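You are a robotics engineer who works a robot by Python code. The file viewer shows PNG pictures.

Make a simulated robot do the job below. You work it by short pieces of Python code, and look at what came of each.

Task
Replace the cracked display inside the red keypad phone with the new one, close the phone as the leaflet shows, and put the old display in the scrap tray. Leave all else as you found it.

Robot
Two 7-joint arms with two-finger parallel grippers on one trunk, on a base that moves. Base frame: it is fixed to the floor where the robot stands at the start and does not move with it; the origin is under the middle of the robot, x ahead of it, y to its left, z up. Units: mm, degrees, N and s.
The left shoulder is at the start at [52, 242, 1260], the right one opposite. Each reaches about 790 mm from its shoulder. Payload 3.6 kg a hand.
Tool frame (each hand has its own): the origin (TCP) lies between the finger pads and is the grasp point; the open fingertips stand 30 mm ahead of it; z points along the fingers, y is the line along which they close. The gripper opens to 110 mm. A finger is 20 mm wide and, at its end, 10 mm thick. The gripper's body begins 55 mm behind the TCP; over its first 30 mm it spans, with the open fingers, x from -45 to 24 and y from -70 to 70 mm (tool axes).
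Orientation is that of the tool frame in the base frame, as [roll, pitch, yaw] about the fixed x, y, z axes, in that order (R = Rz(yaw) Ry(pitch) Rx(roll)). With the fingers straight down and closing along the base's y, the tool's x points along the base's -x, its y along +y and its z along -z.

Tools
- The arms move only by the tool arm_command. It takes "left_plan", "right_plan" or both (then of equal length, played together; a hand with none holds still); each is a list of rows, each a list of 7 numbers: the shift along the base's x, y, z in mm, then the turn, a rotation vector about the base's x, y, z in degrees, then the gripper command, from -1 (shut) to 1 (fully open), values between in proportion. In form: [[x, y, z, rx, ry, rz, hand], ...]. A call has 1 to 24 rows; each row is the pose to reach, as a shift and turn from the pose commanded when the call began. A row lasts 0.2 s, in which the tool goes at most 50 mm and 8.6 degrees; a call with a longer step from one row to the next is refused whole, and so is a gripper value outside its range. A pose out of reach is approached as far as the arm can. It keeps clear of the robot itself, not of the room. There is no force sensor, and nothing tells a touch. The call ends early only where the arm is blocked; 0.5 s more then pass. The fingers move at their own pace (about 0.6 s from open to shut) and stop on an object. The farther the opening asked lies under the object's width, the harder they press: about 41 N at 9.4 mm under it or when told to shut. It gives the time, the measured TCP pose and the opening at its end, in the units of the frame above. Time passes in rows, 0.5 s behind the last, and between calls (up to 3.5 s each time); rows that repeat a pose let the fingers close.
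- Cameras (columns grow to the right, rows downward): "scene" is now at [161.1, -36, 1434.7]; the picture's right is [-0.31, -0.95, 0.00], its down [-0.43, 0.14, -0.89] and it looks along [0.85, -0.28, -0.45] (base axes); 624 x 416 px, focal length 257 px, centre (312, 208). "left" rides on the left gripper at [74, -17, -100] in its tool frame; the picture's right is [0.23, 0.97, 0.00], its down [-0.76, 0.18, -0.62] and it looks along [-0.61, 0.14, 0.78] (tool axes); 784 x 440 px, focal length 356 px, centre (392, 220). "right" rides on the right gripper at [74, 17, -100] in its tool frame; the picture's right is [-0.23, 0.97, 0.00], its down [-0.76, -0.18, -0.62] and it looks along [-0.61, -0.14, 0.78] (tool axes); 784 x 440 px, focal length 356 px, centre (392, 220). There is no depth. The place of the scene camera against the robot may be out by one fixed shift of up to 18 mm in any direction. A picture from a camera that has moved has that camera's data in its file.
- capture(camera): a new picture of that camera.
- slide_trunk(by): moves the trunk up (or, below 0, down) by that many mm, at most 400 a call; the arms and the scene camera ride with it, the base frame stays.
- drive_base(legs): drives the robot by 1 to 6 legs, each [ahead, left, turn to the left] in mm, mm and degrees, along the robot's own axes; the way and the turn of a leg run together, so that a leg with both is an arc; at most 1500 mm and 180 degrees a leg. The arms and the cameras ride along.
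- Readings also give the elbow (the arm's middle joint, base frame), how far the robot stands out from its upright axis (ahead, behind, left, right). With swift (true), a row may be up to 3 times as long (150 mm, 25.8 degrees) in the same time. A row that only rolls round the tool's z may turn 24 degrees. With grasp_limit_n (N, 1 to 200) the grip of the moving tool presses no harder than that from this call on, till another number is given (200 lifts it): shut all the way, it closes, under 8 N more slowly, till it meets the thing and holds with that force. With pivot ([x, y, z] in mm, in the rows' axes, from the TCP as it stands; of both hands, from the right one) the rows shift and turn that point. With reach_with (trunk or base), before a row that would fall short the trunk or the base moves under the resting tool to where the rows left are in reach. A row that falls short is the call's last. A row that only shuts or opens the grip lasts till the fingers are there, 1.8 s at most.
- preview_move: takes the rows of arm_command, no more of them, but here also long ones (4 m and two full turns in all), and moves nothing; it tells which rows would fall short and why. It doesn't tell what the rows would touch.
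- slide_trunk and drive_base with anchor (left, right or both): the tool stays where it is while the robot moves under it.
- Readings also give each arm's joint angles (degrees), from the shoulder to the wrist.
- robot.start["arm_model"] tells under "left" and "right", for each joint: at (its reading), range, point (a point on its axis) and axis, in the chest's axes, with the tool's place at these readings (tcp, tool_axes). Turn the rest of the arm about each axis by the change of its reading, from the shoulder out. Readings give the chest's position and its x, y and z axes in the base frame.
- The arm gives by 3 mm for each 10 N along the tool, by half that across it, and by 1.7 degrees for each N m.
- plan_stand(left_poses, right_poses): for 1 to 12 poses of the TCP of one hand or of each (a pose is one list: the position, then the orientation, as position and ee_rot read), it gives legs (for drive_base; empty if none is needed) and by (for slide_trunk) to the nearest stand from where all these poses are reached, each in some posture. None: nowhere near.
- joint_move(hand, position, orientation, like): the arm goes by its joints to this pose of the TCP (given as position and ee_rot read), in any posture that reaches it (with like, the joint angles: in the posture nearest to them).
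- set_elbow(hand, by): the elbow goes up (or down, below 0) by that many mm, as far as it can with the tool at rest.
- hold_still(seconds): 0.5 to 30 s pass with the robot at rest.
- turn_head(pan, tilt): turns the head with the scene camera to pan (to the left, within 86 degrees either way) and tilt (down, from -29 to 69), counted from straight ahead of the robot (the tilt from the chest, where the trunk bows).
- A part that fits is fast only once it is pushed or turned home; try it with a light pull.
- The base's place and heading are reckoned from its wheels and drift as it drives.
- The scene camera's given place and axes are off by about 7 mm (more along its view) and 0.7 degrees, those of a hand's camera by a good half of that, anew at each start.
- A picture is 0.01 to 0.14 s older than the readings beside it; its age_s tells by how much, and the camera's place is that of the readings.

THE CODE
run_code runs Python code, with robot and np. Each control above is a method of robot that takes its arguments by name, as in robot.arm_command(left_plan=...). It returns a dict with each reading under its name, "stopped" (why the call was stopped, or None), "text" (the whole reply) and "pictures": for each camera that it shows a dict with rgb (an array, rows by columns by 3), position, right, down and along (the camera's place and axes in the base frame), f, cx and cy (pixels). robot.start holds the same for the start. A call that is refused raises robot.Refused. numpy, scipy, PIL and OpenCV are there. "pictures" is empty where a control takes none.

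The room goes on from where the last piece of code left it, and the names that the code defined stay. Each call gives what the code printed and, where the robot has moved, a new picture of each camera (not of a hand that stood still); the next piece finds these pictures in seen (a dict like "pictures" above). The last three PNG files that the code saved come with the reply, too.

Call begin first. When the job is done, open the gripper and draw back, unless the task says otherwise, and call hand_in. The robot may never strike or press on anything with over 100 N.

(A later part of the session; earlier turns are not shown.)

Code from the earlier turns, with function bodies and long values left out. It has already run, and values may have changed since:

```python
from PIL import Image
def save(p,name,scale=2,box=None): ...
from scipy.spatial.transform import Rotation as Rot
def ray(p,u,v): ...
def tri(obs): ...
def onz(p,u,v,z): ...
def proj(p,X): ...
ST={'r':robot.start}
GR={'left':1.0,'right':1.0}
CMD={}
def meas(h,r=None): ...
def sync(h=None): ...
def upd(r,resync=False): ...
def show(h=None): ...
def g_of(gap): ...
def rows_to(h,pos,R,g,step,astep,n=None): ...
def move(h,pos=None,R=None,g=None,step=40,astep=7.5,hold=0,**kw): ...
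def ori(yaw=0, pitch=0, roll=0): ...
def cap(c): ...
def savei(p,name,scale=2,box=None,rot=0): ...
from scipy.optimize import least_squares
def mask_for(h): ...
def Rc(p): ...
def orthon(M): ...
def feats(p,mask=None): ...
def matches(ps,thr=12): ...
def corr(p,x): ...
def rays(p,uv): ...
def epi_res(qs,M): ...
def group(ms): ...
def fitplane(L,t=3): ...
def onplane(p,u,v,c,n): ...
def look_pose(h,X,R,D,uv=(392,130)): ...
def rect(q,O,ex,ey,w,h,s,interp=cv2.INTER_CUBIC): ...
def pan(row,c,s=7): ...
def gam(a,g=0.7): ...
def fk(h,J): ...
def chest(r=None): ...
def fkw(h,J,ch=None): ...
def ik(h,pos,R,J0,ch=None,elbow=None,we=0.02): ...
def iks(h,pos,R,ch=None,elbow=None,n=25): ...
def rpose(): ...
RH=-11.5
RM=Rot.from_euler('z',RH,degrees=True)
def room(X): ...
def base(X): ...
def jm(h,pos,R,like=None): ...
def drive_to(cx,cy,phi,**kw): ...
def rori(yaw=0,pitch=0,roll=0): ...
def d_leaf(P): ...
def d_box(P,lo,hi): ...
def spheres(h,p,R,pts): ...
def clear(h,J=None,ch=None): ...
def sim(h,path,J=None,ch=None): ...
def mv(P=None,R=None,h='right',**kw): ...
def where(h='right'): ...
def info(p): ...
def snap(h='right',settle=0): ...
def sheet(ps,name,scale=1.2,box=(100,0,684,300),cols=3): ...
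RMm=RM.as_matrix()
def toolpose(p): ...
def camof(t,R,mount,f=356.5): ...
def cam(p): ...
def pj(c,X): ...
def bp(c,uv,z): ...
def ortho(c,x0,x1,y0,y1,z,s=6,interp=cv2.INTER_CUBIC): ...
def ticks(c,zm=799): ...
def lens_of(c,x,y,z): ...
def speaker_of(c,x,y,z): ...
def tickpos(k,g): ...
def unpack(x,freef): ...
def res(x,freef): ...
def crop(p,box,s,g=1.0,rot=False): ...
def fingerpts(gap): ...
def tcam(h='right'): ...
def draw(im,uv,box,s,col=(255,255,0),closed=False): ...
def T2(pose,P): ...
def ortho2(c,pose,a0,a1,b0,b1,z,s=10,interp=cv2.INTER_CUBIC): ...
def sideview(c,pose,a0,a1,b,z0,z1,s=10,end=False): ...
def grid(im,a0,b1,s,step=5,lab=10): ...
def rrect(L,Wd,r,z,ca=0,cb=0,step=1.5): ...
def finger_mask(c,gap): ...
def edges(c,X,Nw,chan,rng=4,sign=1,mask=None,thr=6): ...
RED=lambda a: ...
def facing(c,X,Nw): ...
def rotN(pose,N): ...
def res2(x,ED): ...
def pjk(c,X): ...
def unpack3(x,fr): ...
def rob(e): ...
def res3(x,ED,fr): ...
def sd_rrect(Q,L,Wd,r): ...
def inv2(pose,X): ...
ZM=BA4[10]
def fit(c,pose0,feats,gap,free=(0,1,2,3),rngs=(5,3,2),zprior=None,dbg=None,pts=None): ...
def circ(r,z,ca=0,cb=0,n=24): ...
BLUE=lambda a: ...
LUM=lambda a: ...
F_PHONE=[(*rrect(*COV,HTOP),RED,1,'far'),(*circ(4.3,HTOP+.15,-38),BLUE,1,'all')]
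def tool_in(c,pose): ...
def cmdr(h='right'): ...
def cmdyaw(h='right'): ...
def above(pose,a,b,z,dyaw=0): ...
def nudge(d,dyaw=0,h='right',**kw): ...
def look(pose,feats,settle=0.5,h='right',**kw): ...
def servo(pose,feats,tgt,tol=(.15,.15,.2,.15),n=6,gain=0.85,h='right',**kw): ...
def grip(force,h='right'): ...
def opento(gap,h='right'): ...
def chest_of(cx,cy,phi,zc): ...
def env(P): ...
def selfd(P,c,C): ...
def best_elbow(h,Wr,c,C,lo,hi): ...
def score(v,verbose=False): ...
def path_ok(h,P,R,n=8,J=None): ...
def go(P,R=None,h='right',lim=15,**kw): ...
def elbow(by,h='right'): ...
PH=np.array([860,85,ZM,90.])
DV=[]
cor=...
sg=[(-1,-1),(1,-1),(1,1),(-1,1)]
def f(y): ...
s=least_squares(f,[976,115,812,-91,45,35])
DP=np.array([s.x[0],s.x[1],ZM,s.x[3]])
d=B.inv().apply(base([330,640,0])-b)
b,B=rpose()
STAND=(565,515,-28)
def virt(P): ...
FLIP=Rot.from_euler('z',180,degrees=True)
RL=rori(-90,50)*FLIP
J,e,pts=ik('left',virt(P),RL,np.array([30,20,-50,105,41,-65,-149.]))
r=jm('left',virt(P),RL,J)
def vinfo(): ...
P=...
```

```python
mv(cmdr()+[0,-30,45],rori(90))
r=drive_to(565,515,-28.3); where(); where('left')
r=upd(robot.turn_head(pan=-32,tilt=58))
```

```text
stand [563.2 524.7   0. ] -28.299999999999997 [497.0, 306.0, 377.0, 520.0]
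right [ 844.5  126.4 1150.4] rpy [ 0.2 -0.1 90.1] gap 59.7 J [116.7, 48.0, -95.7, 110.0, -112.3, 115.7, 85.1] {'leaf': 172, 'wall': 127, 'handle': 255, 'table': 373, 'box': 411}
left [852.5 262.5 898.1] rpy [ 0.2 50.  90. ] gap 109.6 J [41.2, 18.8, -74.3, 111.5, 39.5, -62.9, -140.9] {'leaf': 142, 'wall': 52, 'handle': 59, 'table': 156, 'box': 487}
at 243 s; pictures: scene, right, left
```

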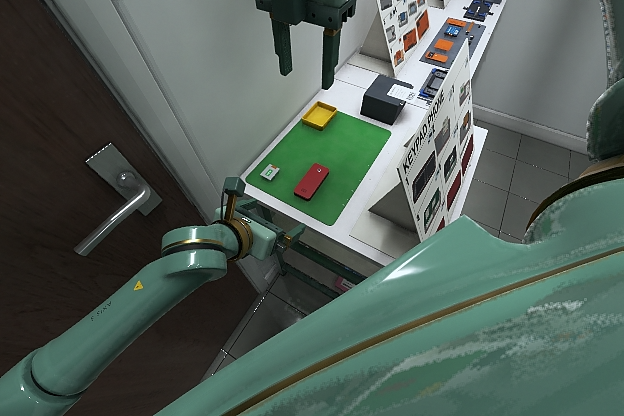

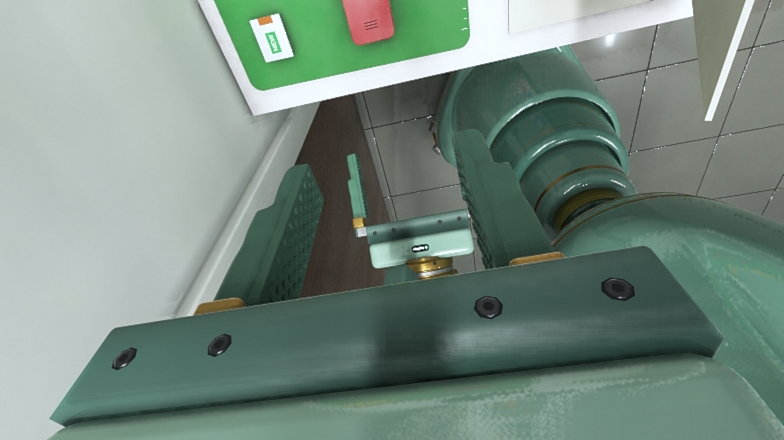

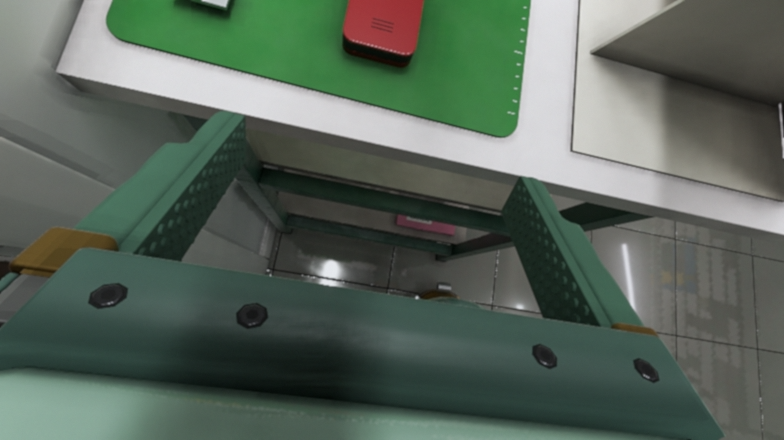

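```python
c=cam(snap())
print('disp',bp(c,[271,37],ZM+10),'was',DP,'speaker',bp(c,[371,26],ZM+14.7),'was',T2(PH,[39,0,0]),'leafTL',bp(c,[709,121],1063),'table corner',bp(c,[254,116],800))
elbow(120)
go([860,70,1000],rori(90)); where(); elbow(60)
go([860,70,900],rori(90)); where()
p,c,q,inf=look(PH,F_PHONE,rngs=(14,8,4,2)); print(q,q-PH,inf)
```

```text
disp [974.05 110.   813.46] was [971.33 113.53 803.46 -91.5 ] speaker [861.86 123.5  818.16] was [859.46 124.41 803.46] leafTL [ 668.1   171.45 1063.  ] table corner [1040.92  194.49  800.  ]
right [ 844.2  126.5 1150.4] rpy [ 0.1 -0.1 90.1] gap 59.7 J [149.6, 34.7, -139.9, 110.0, -75.1, 80.1, 87.3] {'leaf': 172, 'wall': 128, 'handle': 256, 'table': 372, 'box': 418}
elbow [ 580.4   51.4 1432.6]
right [ 860.8   71.6 1000.5] rpy [ 0.2 -0.1 90.1] gap 59.7 J [117.1, 44.6, -127.2, 102.6, -101.1, 77.7, 90.6] {'leaf': 112, 'wall': 112, 'handle': 244, 'table': 249, 'box': 264}
right [ 859.1   71.2 1001.3] rpy [ 0.1 -0.1 90.1] gap 59.7 J [127.7, 36.6, -144.0, 102.7, -85.4, 63.4, 91.3] {'leaf': 111, 'wall': 112, 'handle': 245, 'table': 249, 'box': 264}
elbow [ 623.6   19.7 1351.9]
right [858.5  70.4 899. ] rpy [ 0.2 -0.2 90.1] gap 59.7 J [105.2, 40.4, -131.3, 96.7, -103.3, 63.7, 96.9] {'leaf': 82, 'wall': 113, 'handle': 245, 'table': 146, 'box': 196}
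[861.16  84.17 804.14  89.62] [ 1.89 -1.25  0.69 -0.11] {'n': 189, 'rms': 0.0, 'sd': array([0.03, 0.1 , 0.14, 0.05])}
at 249 s; pictures: scene, right
```

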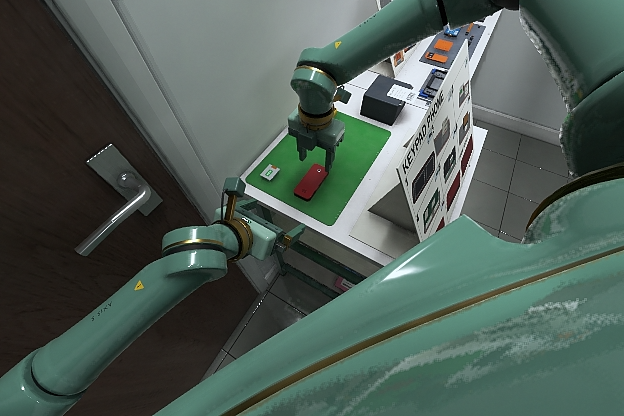

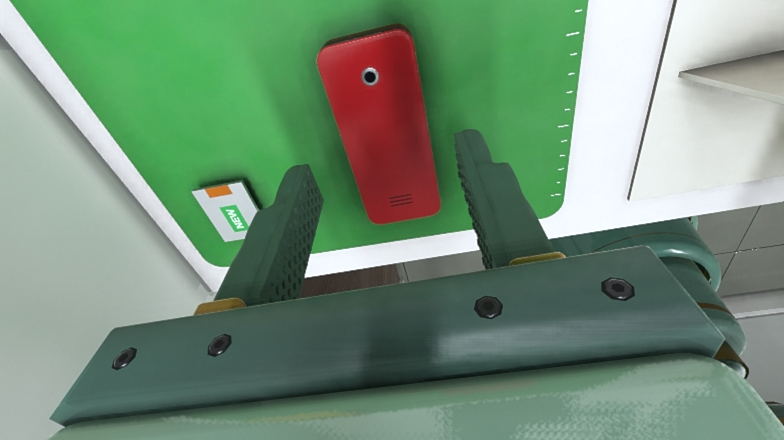

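```python
DRIFT=(q-PH)[:2].copy(); PH[[0,1,3]]=q[[0,1,3]]
go(T2(PH,[0,0,75]),rori(PH[3]))
def lpose(pose,a0,z0,tilt=50,b=0):
    R=rori(pose[3]-180,tilt)*FLIP; Rr=RM.inv()*R
    return T2(pose,[a0,b,z0])-Rr.apply([-10,0,30]),R
def lcorner(pose):
    p,R=meas('left'); return inv2(pose,RMm.T@(p+R.apply([-10,0,30])))
go(*lpose(PH,85,35),h='left',g=g_of(62),hold=2); print(lcorner(PH)); where('left')
off=np.array([85,0,35])-lcorner(PH); print('cmd-meas',off)
go(*lpose(PH,60,12),h='left',step=15); print(lcorner(PH))
def fix_left(target,pose):
    e=np.array(target)-lcorner(pose); nudge(rotN(pose,e),h='left',step=6); print('left corner',lcorner(pose))
fix_left([46,0,4],PH)
p=snap(settle=.5); c=cam(p); pl=snap('left')
Image.fromarray(np.hstack([crop(p,(250,100,550,290),3.2,0.6),crop(pl,(250,60,550,250),3.2,0.6)])).save('a.png'); where('left')
```

```text
[87.06  0.11 37.  ]
left [861.8 187.8 867.4] rpy [ 0.3 50.  90.1] gap 62.4 J [45.6, 6.6, -76.6, 90.1, 38.9, -52.8, -146.6] {'leaf': 95, 'wall': 65, 'handle': 46, 'table': 82, 'box': 406}
cmd-meas [-2.06 -0.11 -2.  ]
[60.58  2.1  14.1 ]
left corner [46.04 -1.22  2.7 ]
left [863.  146.3 833.3] rpy [ 0.3 50.  90.1] gap 62.4 J [46.7, -1.7, -78.1, 73.1, 38.2, -42.8, -153.0] {'leaf': 81, 'wall': 83, 'handle': 48, 'table': 36, 'box': 358}
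at 253 s; pictures: scene, right, left, a.png
```

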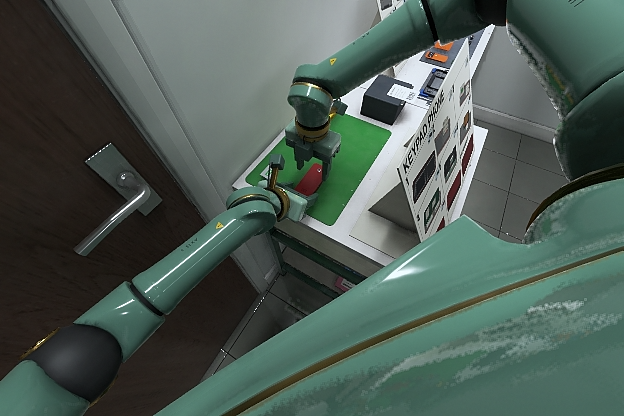

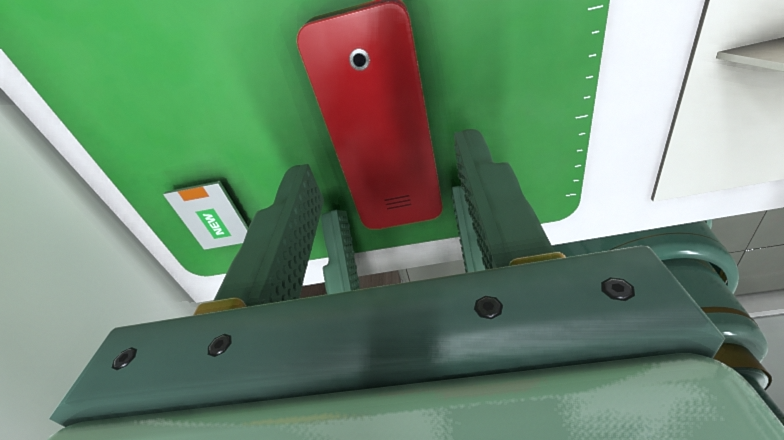

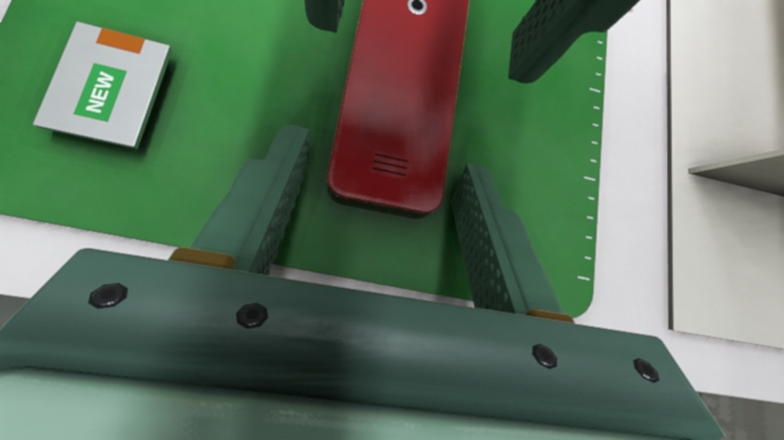

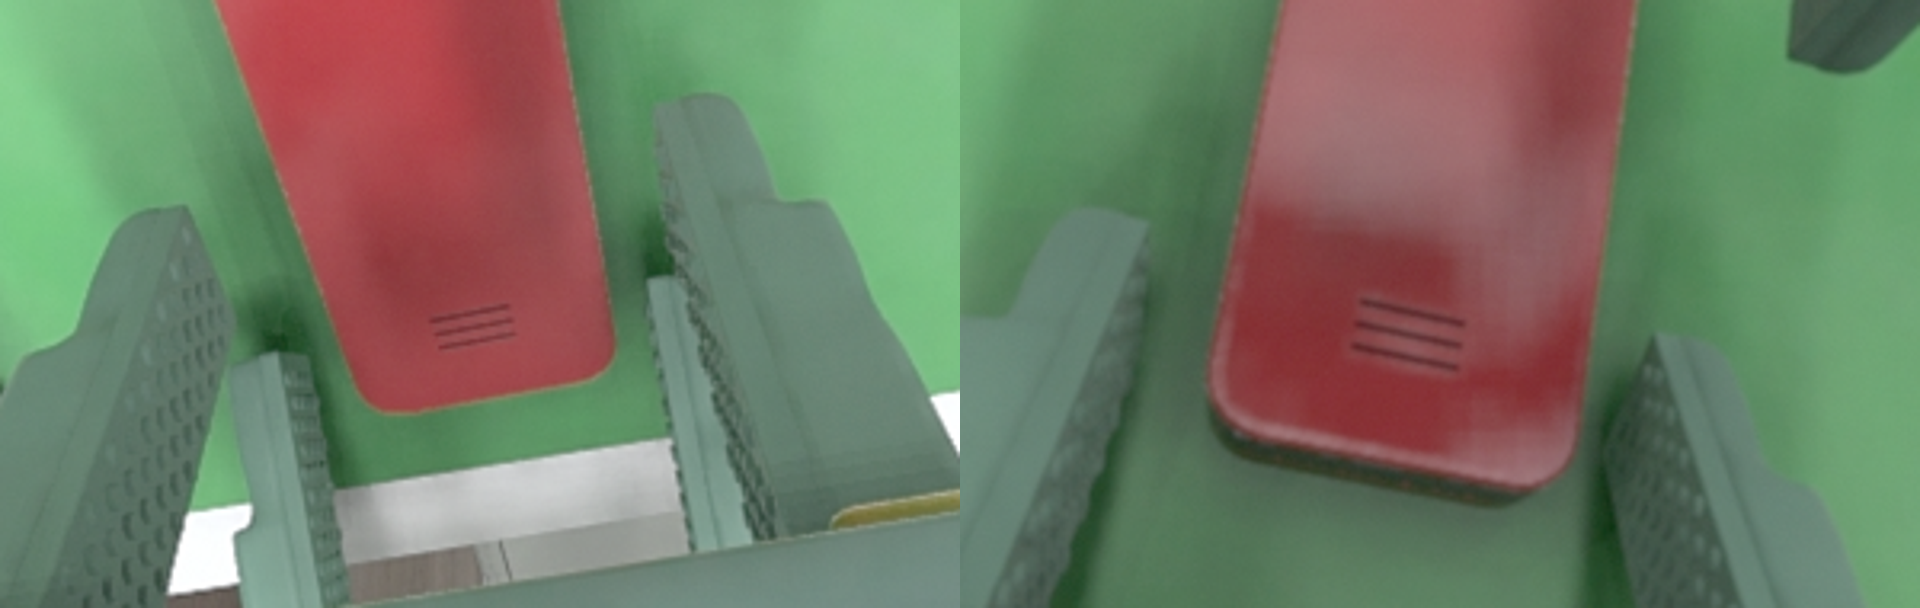

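```python
TILT=62
go(*lpose(PH,46,7,TILT),h='left',step=10,astep=3); where('left')
fix_left([45,0,3],PH); fix_left([45,0,1.2],PH)
grip(20,'left'); print(lcorner(PH))
go(*above(PH,13,0,30),step=10); where()
p,c,q,inf=look(PH,F_PHONE); print(q-PH,inf); PH[[0,1,3]]=q[[0,1,3]]
pl=snap('left')
Image.fromarray(np.hstack([crop(p,(250,0,550,290),3.2,0.6),crop(pl,(250,0,550,290),3.2,0.6)])).save('a.png')
```

```text
left [861.3 151.9 834.5] rpy [-0.1 61.9 89.6] gap 62.4 J [43.8, 2.1, -80.2, 74.3, 21.4, -25.1, -148.1] {'leaf': 80, 'wall': 84, 'handle': 59, 'table': 24, 'box': 387}
left corner [44.63 -0.92  2.23]
left corner [45.44  2.04  1.93]
gap 47.7
[46.63  0.72  2.43]
right [858.8  98.  862.6] rpy [ 0.2 -0.2 89.5] gap 59.7 J [99.1, 37.8, -128.8, 96.9, -108.8, 62.1, 104.3] {'leaf': 64, 'wall': 112, 'handle': 220, 'table': 111, 'box': 207}
[-0.28 -0.05  0.09  0.51] {'n': 182, 'rms': 0.12, 'sd': array([0.02, 0.07, 0.1 , 0.04])}
at 259 s; pictures: scene, right, left, a.png
```

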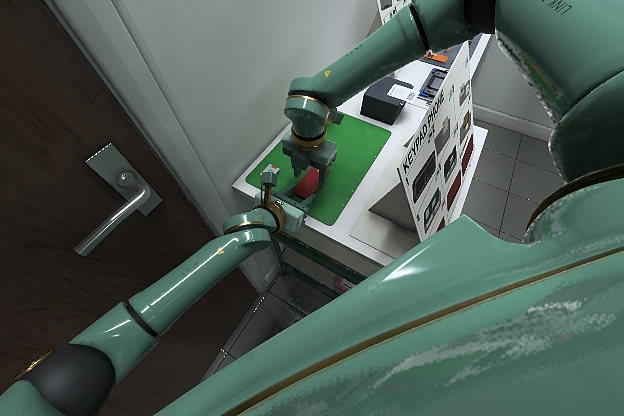

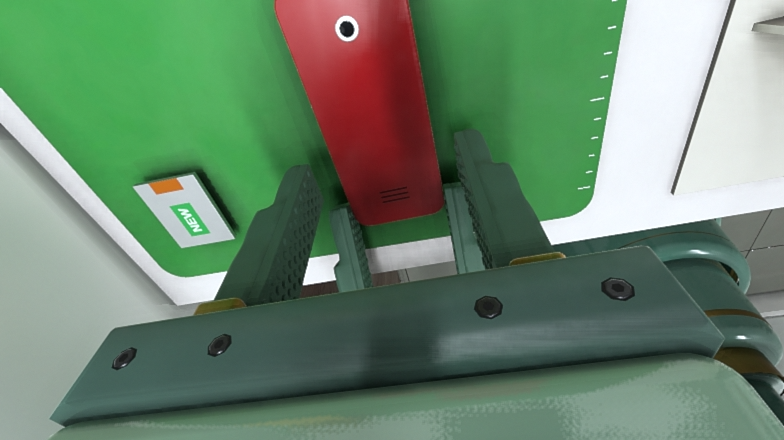

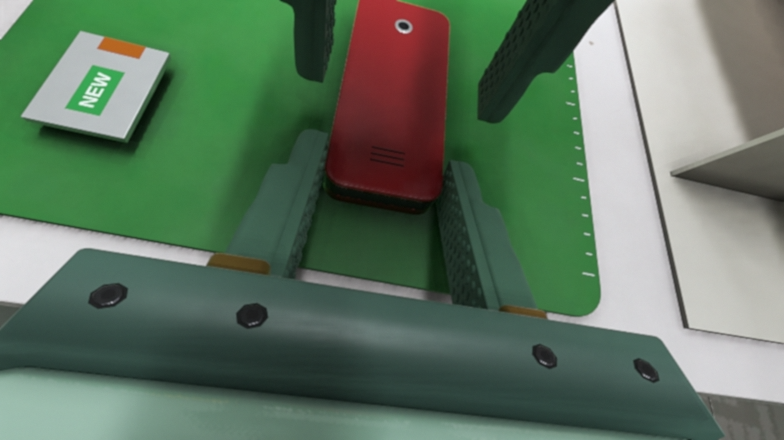

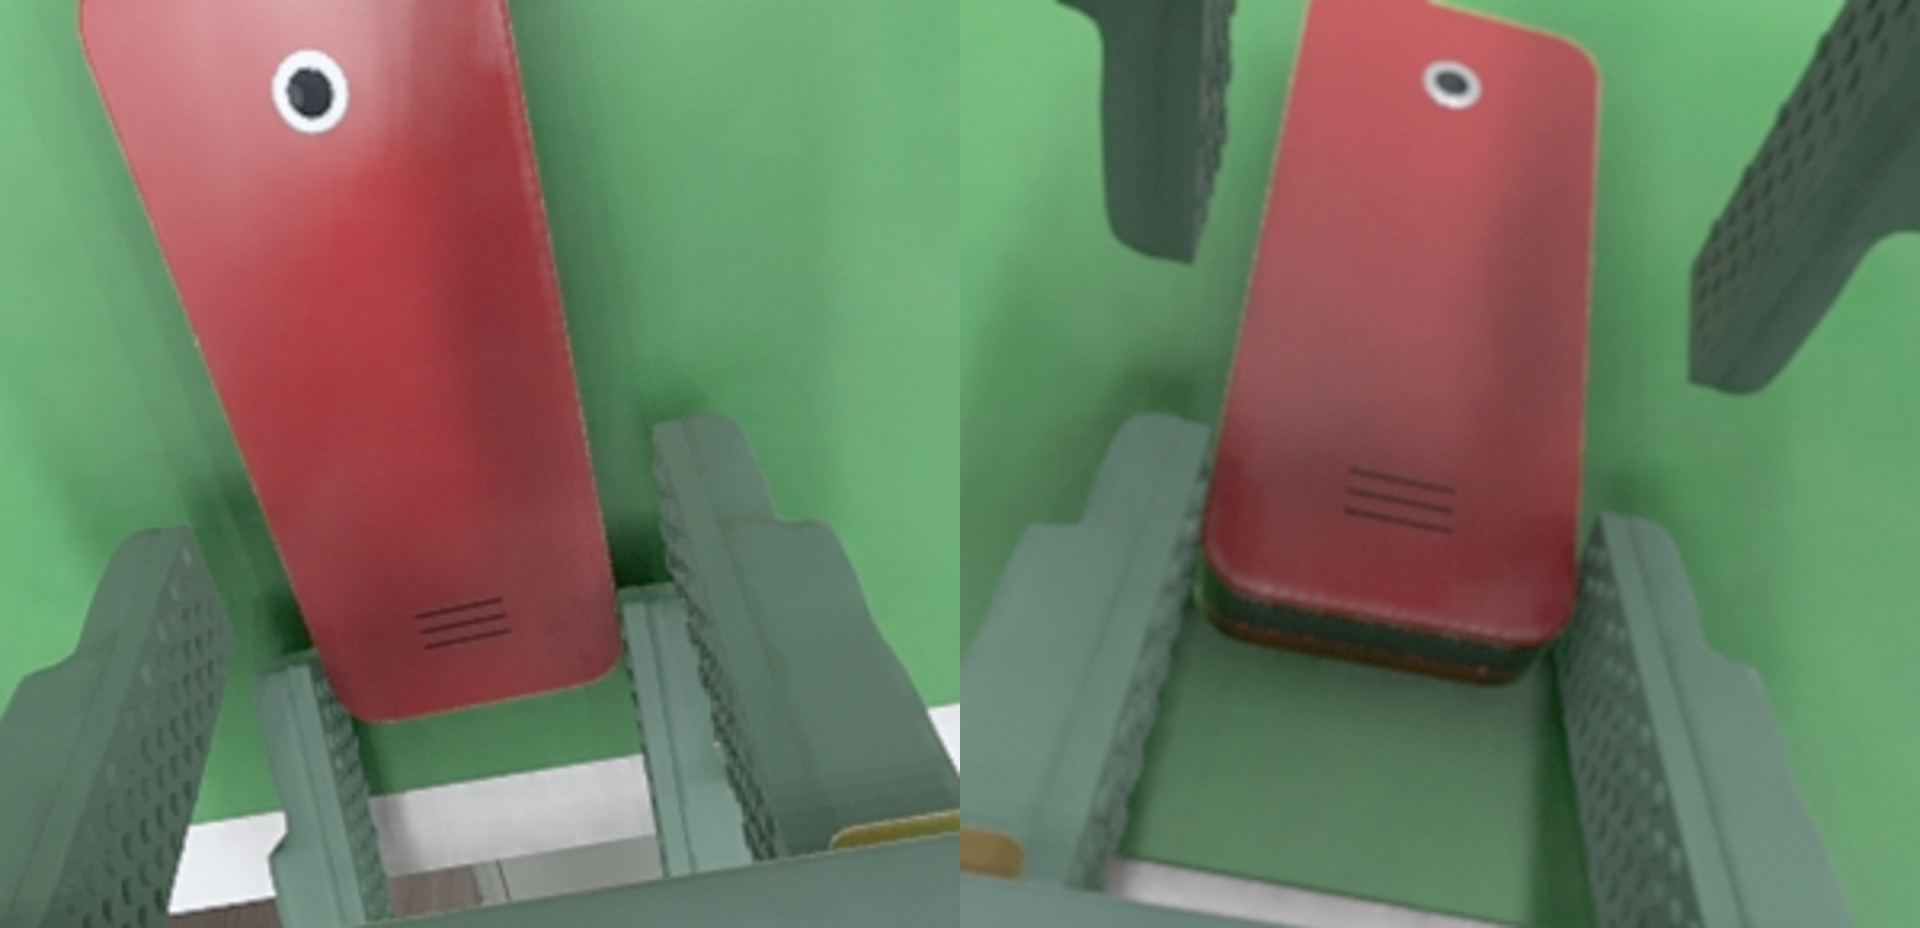

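```python
opento(54)
go(*above(PH,13,0,9.6),step=6)
p,c,q,cur=servo(PH,F_PHONE,[13,0,9.6,0],tol=(.3,.5,.5,.6),n=14,gain=0.5)
grip(22)
p,c,q,inf=look(PH,F_PHONE); print(tool_in(c,q),inf); INH_COVER=tool_in(c,q)
seq=[snap('left')]
z0=cmdr()[2]
for k in range(4):
    nudge([0,0,1.0]); p,c,q,inf=look(PH+[0,0,k*.5,0],F_PHONE); seq.append(snap('left'))
    print(round(cmdr()[2]-z0,1),'hand dz',(c['t'][2]-z0).round(1),'in hand',tool_in(c,q)[:4],inf['rms'],'gaps',p['gap'],ST['r']['left_finger_gap'],'left',lcorner(PH))
Image.fromarray(np.hstack([crop(a,(300,0,490,240),2,0.6) for a in seq])).save('a.png')
```

```text
gap 53.9
  at [14.69  0.13  9.75 -0.02 -0.12  0.15] 170 0.13
  at [14.57  0.14  9.83 -0.05 -0.12  0.15] 170 0.12
  at [12.34 -0.14  9.89 -0.04 -0.1   0.18] 172 0.12
  at [12.99  0.05  9.36 -0.05 -0.13  0.21] 172 0.12
gap 47.4
[12.75 -0.1   9.78 -0.12 -0.05  0.12] {'n': 133, 'rms': 0.12, 'sd': array([0.04, 0.06, 0.09, 0.06])}
1.0 hand dz 0.5 in hand [12.77 -0.12  9.77 -0.14] 0.11 gaps 47.4 47.7 left [46.72  0.62  2.89]
2.0 hand dz 0.6 in hand [12.76 -0.1   9.8  -0.15] 0.12 gaps 47.4 47.7 left [47.15  1.51  2.39]
3.0 hand dz 1.1 in hand [12.75 -0.08  9.85 -0.16] 0.12 gaps 47.4 47.7 left [47.31  1.6   2.83]
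4.0 hand dz 2.4 in hand [12.79 -0.1   9.84 -0.19] 0.12 gaps 47.4 47.7 left [46.28  1.5   3.73]
at 270 s; pictures: scene, right, a.png
```

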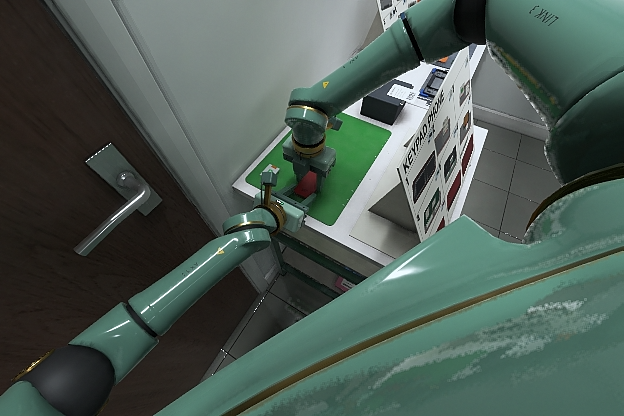

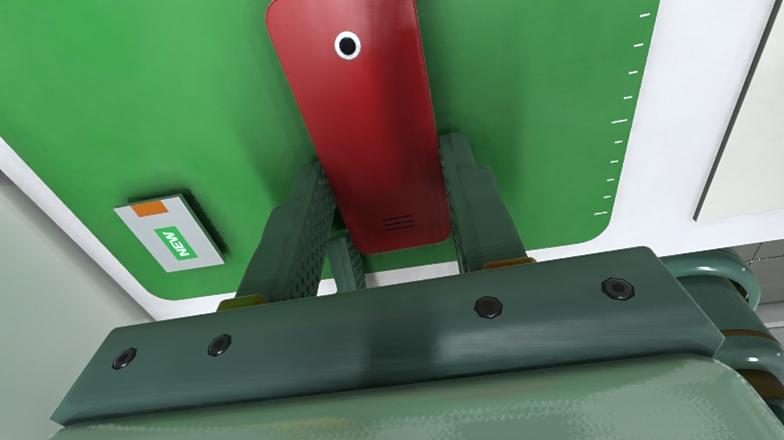

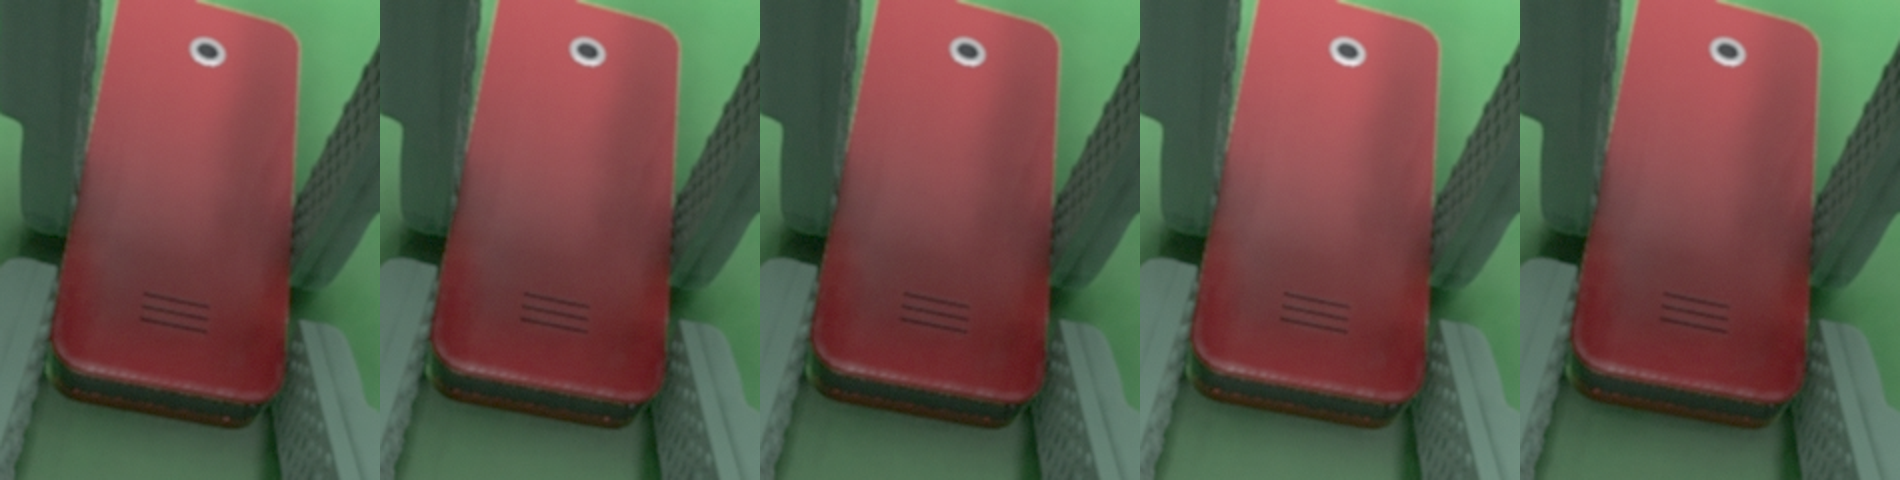

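```python
def both(dr,dl,n=1):
    rr=[[*map(float,base(dr)*(i+1)/n),0,0,0,GR['right']] for i in range(n)]; ll=[[*map(float,base(dl)*(i+1)/n),0,0,0,GR['left']] for i in range(n)]
    r=upd(robot.arm_command(left_plan=ll,right_plan=rr))
    CMD['right']=(CMD['right'][0]+base(dr),CMD['right'][1]); CMD['left']=(CMD['left'][0]+base(dl),CMD['left'][1]); return r
def ldiff(a,b,box=(330,0,450,110)):
    A=np.asarray(a['rgb'],float)[box[1]:box[3],box[0]:box[2]];B_=np.asarray(b['rgb'],float)[box[1]:box[3],box[0]:box[2]]; return round(float(abs(A-B_).mean()),1)
seq=[seq[0]]; ldown=0
for k in range(7):
    both([0,0,0.5],[0,0,-0.7]); ldown+=0.7
    p,c,q,inf=look(PH+[0,0,2,0],F_PHONE,rngs=(8,4,2)); seq.append(snap('left')); t=tool_in(c,q)
    print(round(cmdr()[2]-z0,1),'hand dz',(c['t'][2]-z0).round(1),'in hand',t[:4],inf['rms'],'gaps',p['gap'],ST['r']['left_finger_gap'],'left',lcorner(PH),ldiff(seq[0],seq[-1]))
    if ldiff(seq[0],seq[-1])>8 or t[2]>11: break
Image.fromarray(np.hstack([crop(a,(300,0,490,240),2.4,0.6) for a in [seq[0]]+seq[1:][-3:]])).save('a.png')
```

```text
4.5 hand dz 2.7 in hand [12.79 -0.1   9.87 -0.22] 0.13 gaps 47.4 47.7 left [46.42  1.84  3.95] 1.9
5.0 hand dz 1.9 in hand [12.83 -0.12  9.91 -0.24] 0.13 gaps 47.4 47.7 left [45.07 -0.13  2.05] 1.8
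5.5 hand dz 2.6 in hand [12.59 -0.66  8.63 -0.99] 0.15 gaps 47.5 47.7 left [45.64 -0.56  2.95] 6.3
6.0 hand dz 3.2 in hand [12.48 -0.98  7.92 -1.41] 0.21 gaps 47.4 47.7 left [45.11  0.52  3.08] 8.2
at 274 s; pictures: scene, a.png
```

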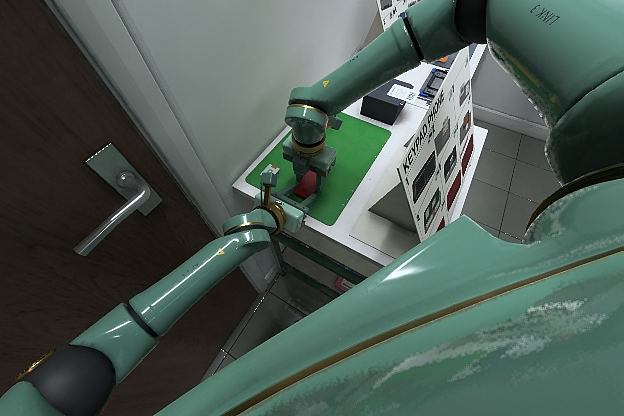

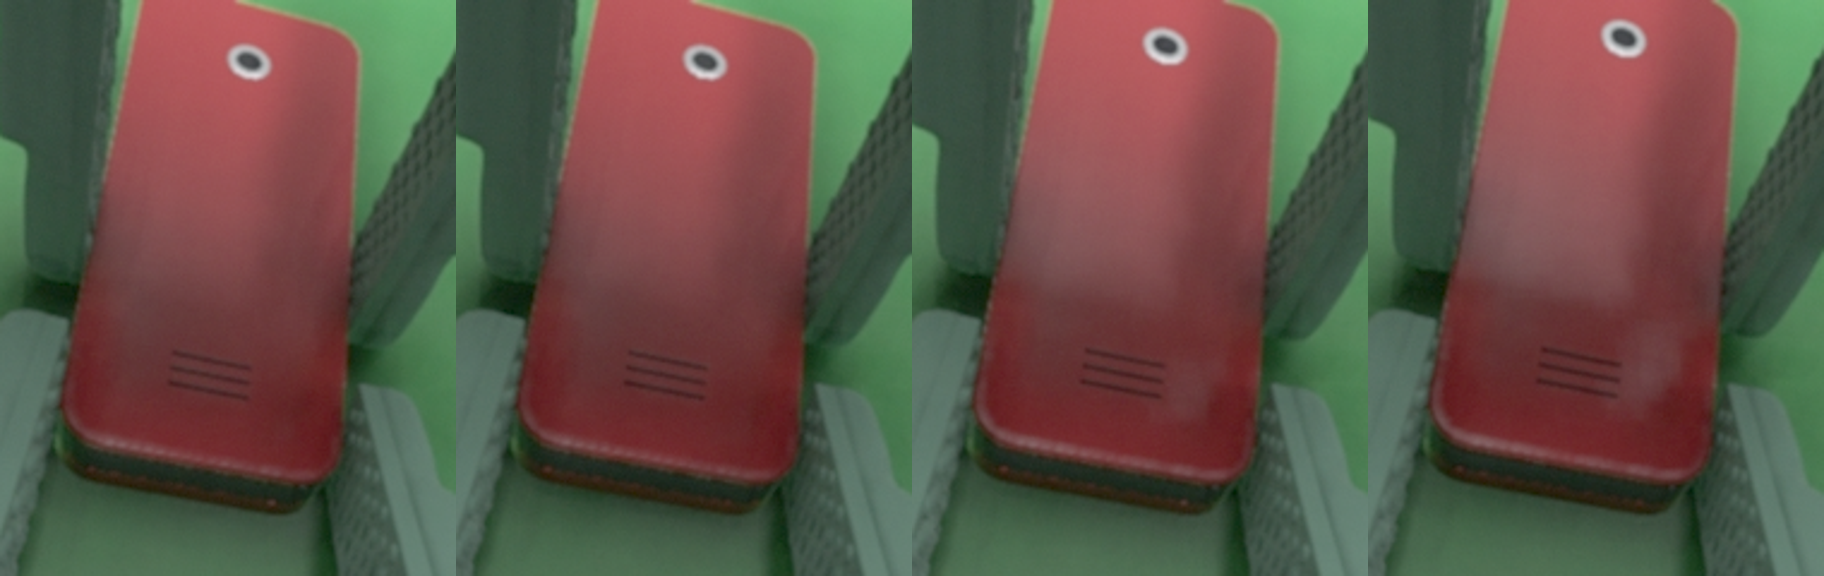

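```python
both([0,0,0],[0,0,ldown]); ldown=0
a=snap('left',settle=.5)
opento(56,'left')
b_=snap('left',settle=.5)
nudge([0,0,4],step=2)
c_=snap('left',settle=.5); p=snap()
Image.fromarray(np.hstack([crop(x,(300,0,490,240),3.2,0.6) for x in (a,b_,c_)])).save('a.png')
```

```text
gap 55.7
at 278 s; pictures: scene, right, left, a.png
```

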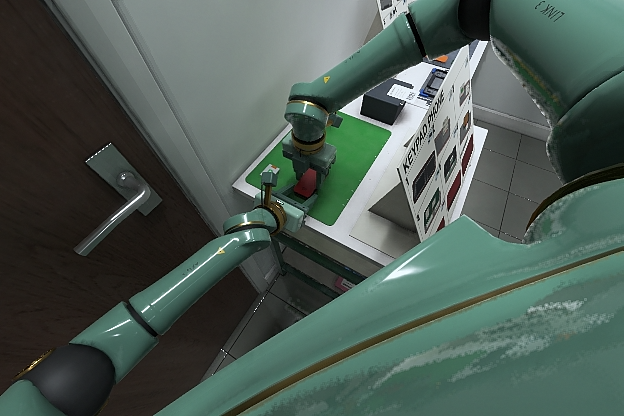

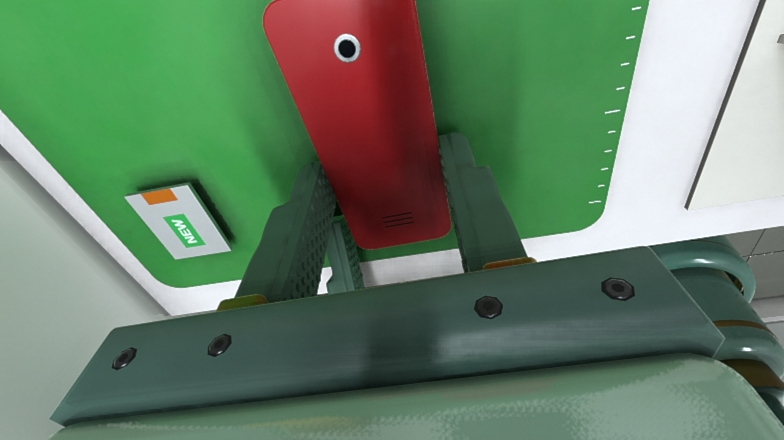

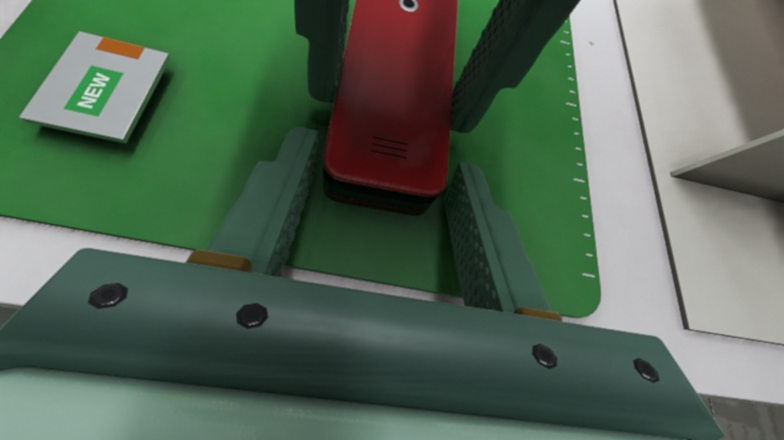

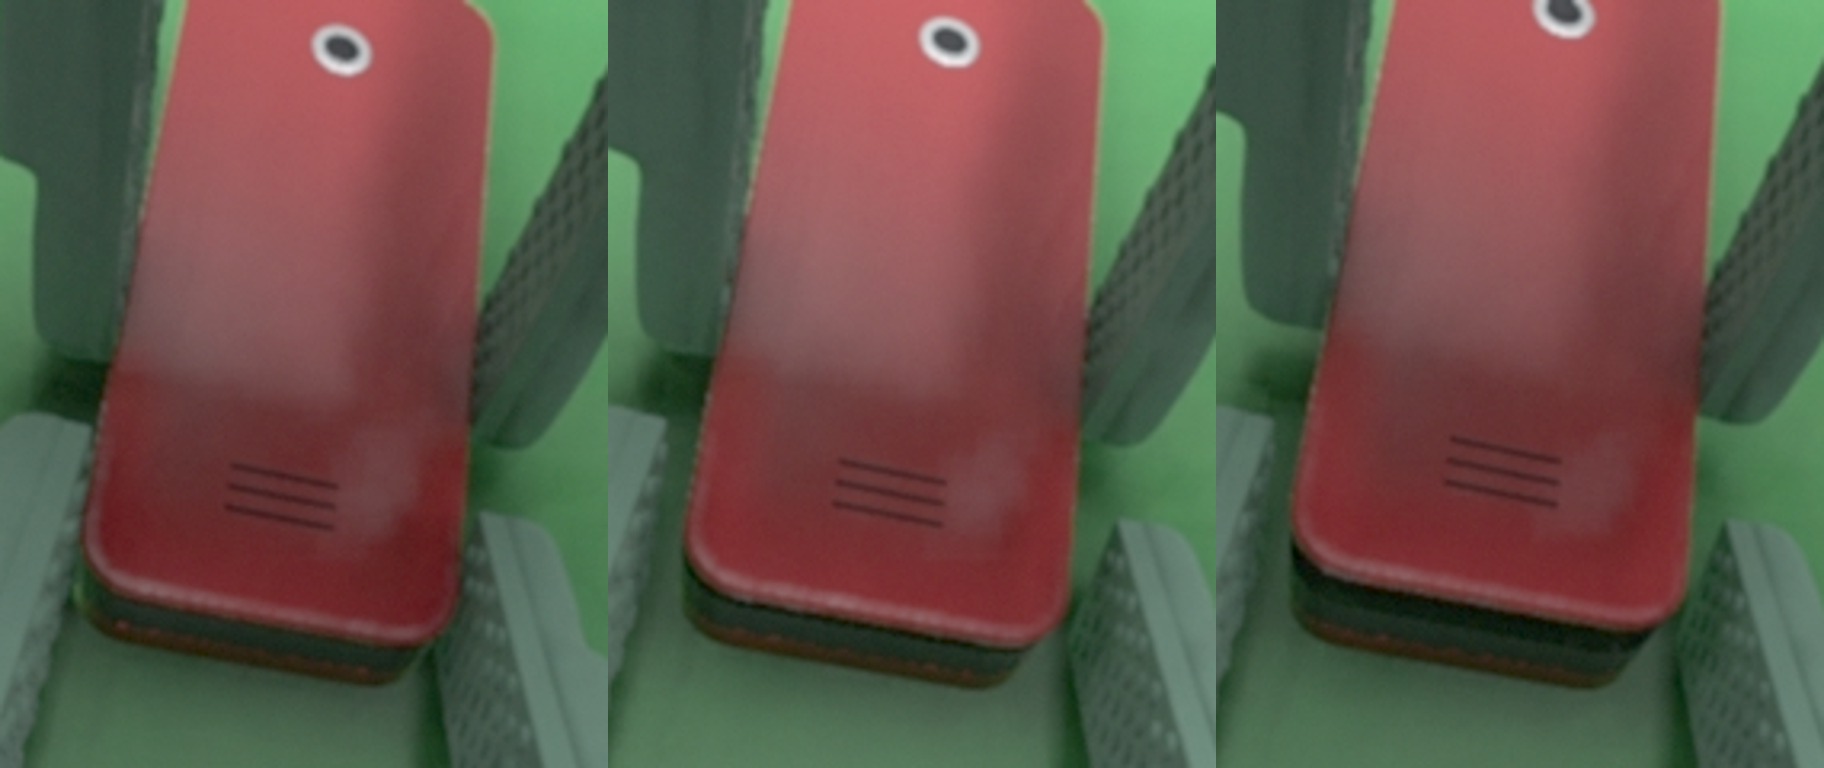

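```python
nudge([0,0,25],step=6)
def keep_elbow(minleaf=45):
    J=ST['r']['right_joint angles']
    if J[2]>-122 or clear('right')['leaf']<minleaf: elbow(50)
go([890,20,880],step=25); keep_elbow()
SP_COVER=np.array([902,-48,ZM,90.])
go(*above(SP_COVER,13,0,14),step=20); where()
go(*above(SP_COVER,13,0,4),step=4); nudge([0,0,-2.4],step=1)
p=snap(settle=.5); print(cam(p)['t'][2]-30-ZM)
opento(60); nudge([0,0,30],step=8)
p1=snap(settle=.5)
go(*above(PH,5,0,40),step=25); keep_elbow()
p=snap(settle=.5); c=cam(p); pl=snap('left')
Image.fromarray(np.hstack([crop(p1,(250,0,550,290),3.2,0.6),crop(p,(250,0,550,290),3.2,0.5)])).save('a.png')
Image.fromarray(grid(gam(ortho2(c,PH,-65,65,-30,30,13,14),.5),-65,30,14)).save('b.png')
```

```text
right [901.5 -34.7 846. ] rpy [-0.1 -0.1 90.2] gap 47.4 J [90.5, 34.8, -122.9, 61.0, -92.9, 65.9, 66.6] {'leaf': 51, 'wall': 70, 'handle': 340, 'table': 95, 'box': 82}
2.1021685015371077
gap 60.1
at 290 s; pictures: scene, right, a.png, b.png
```

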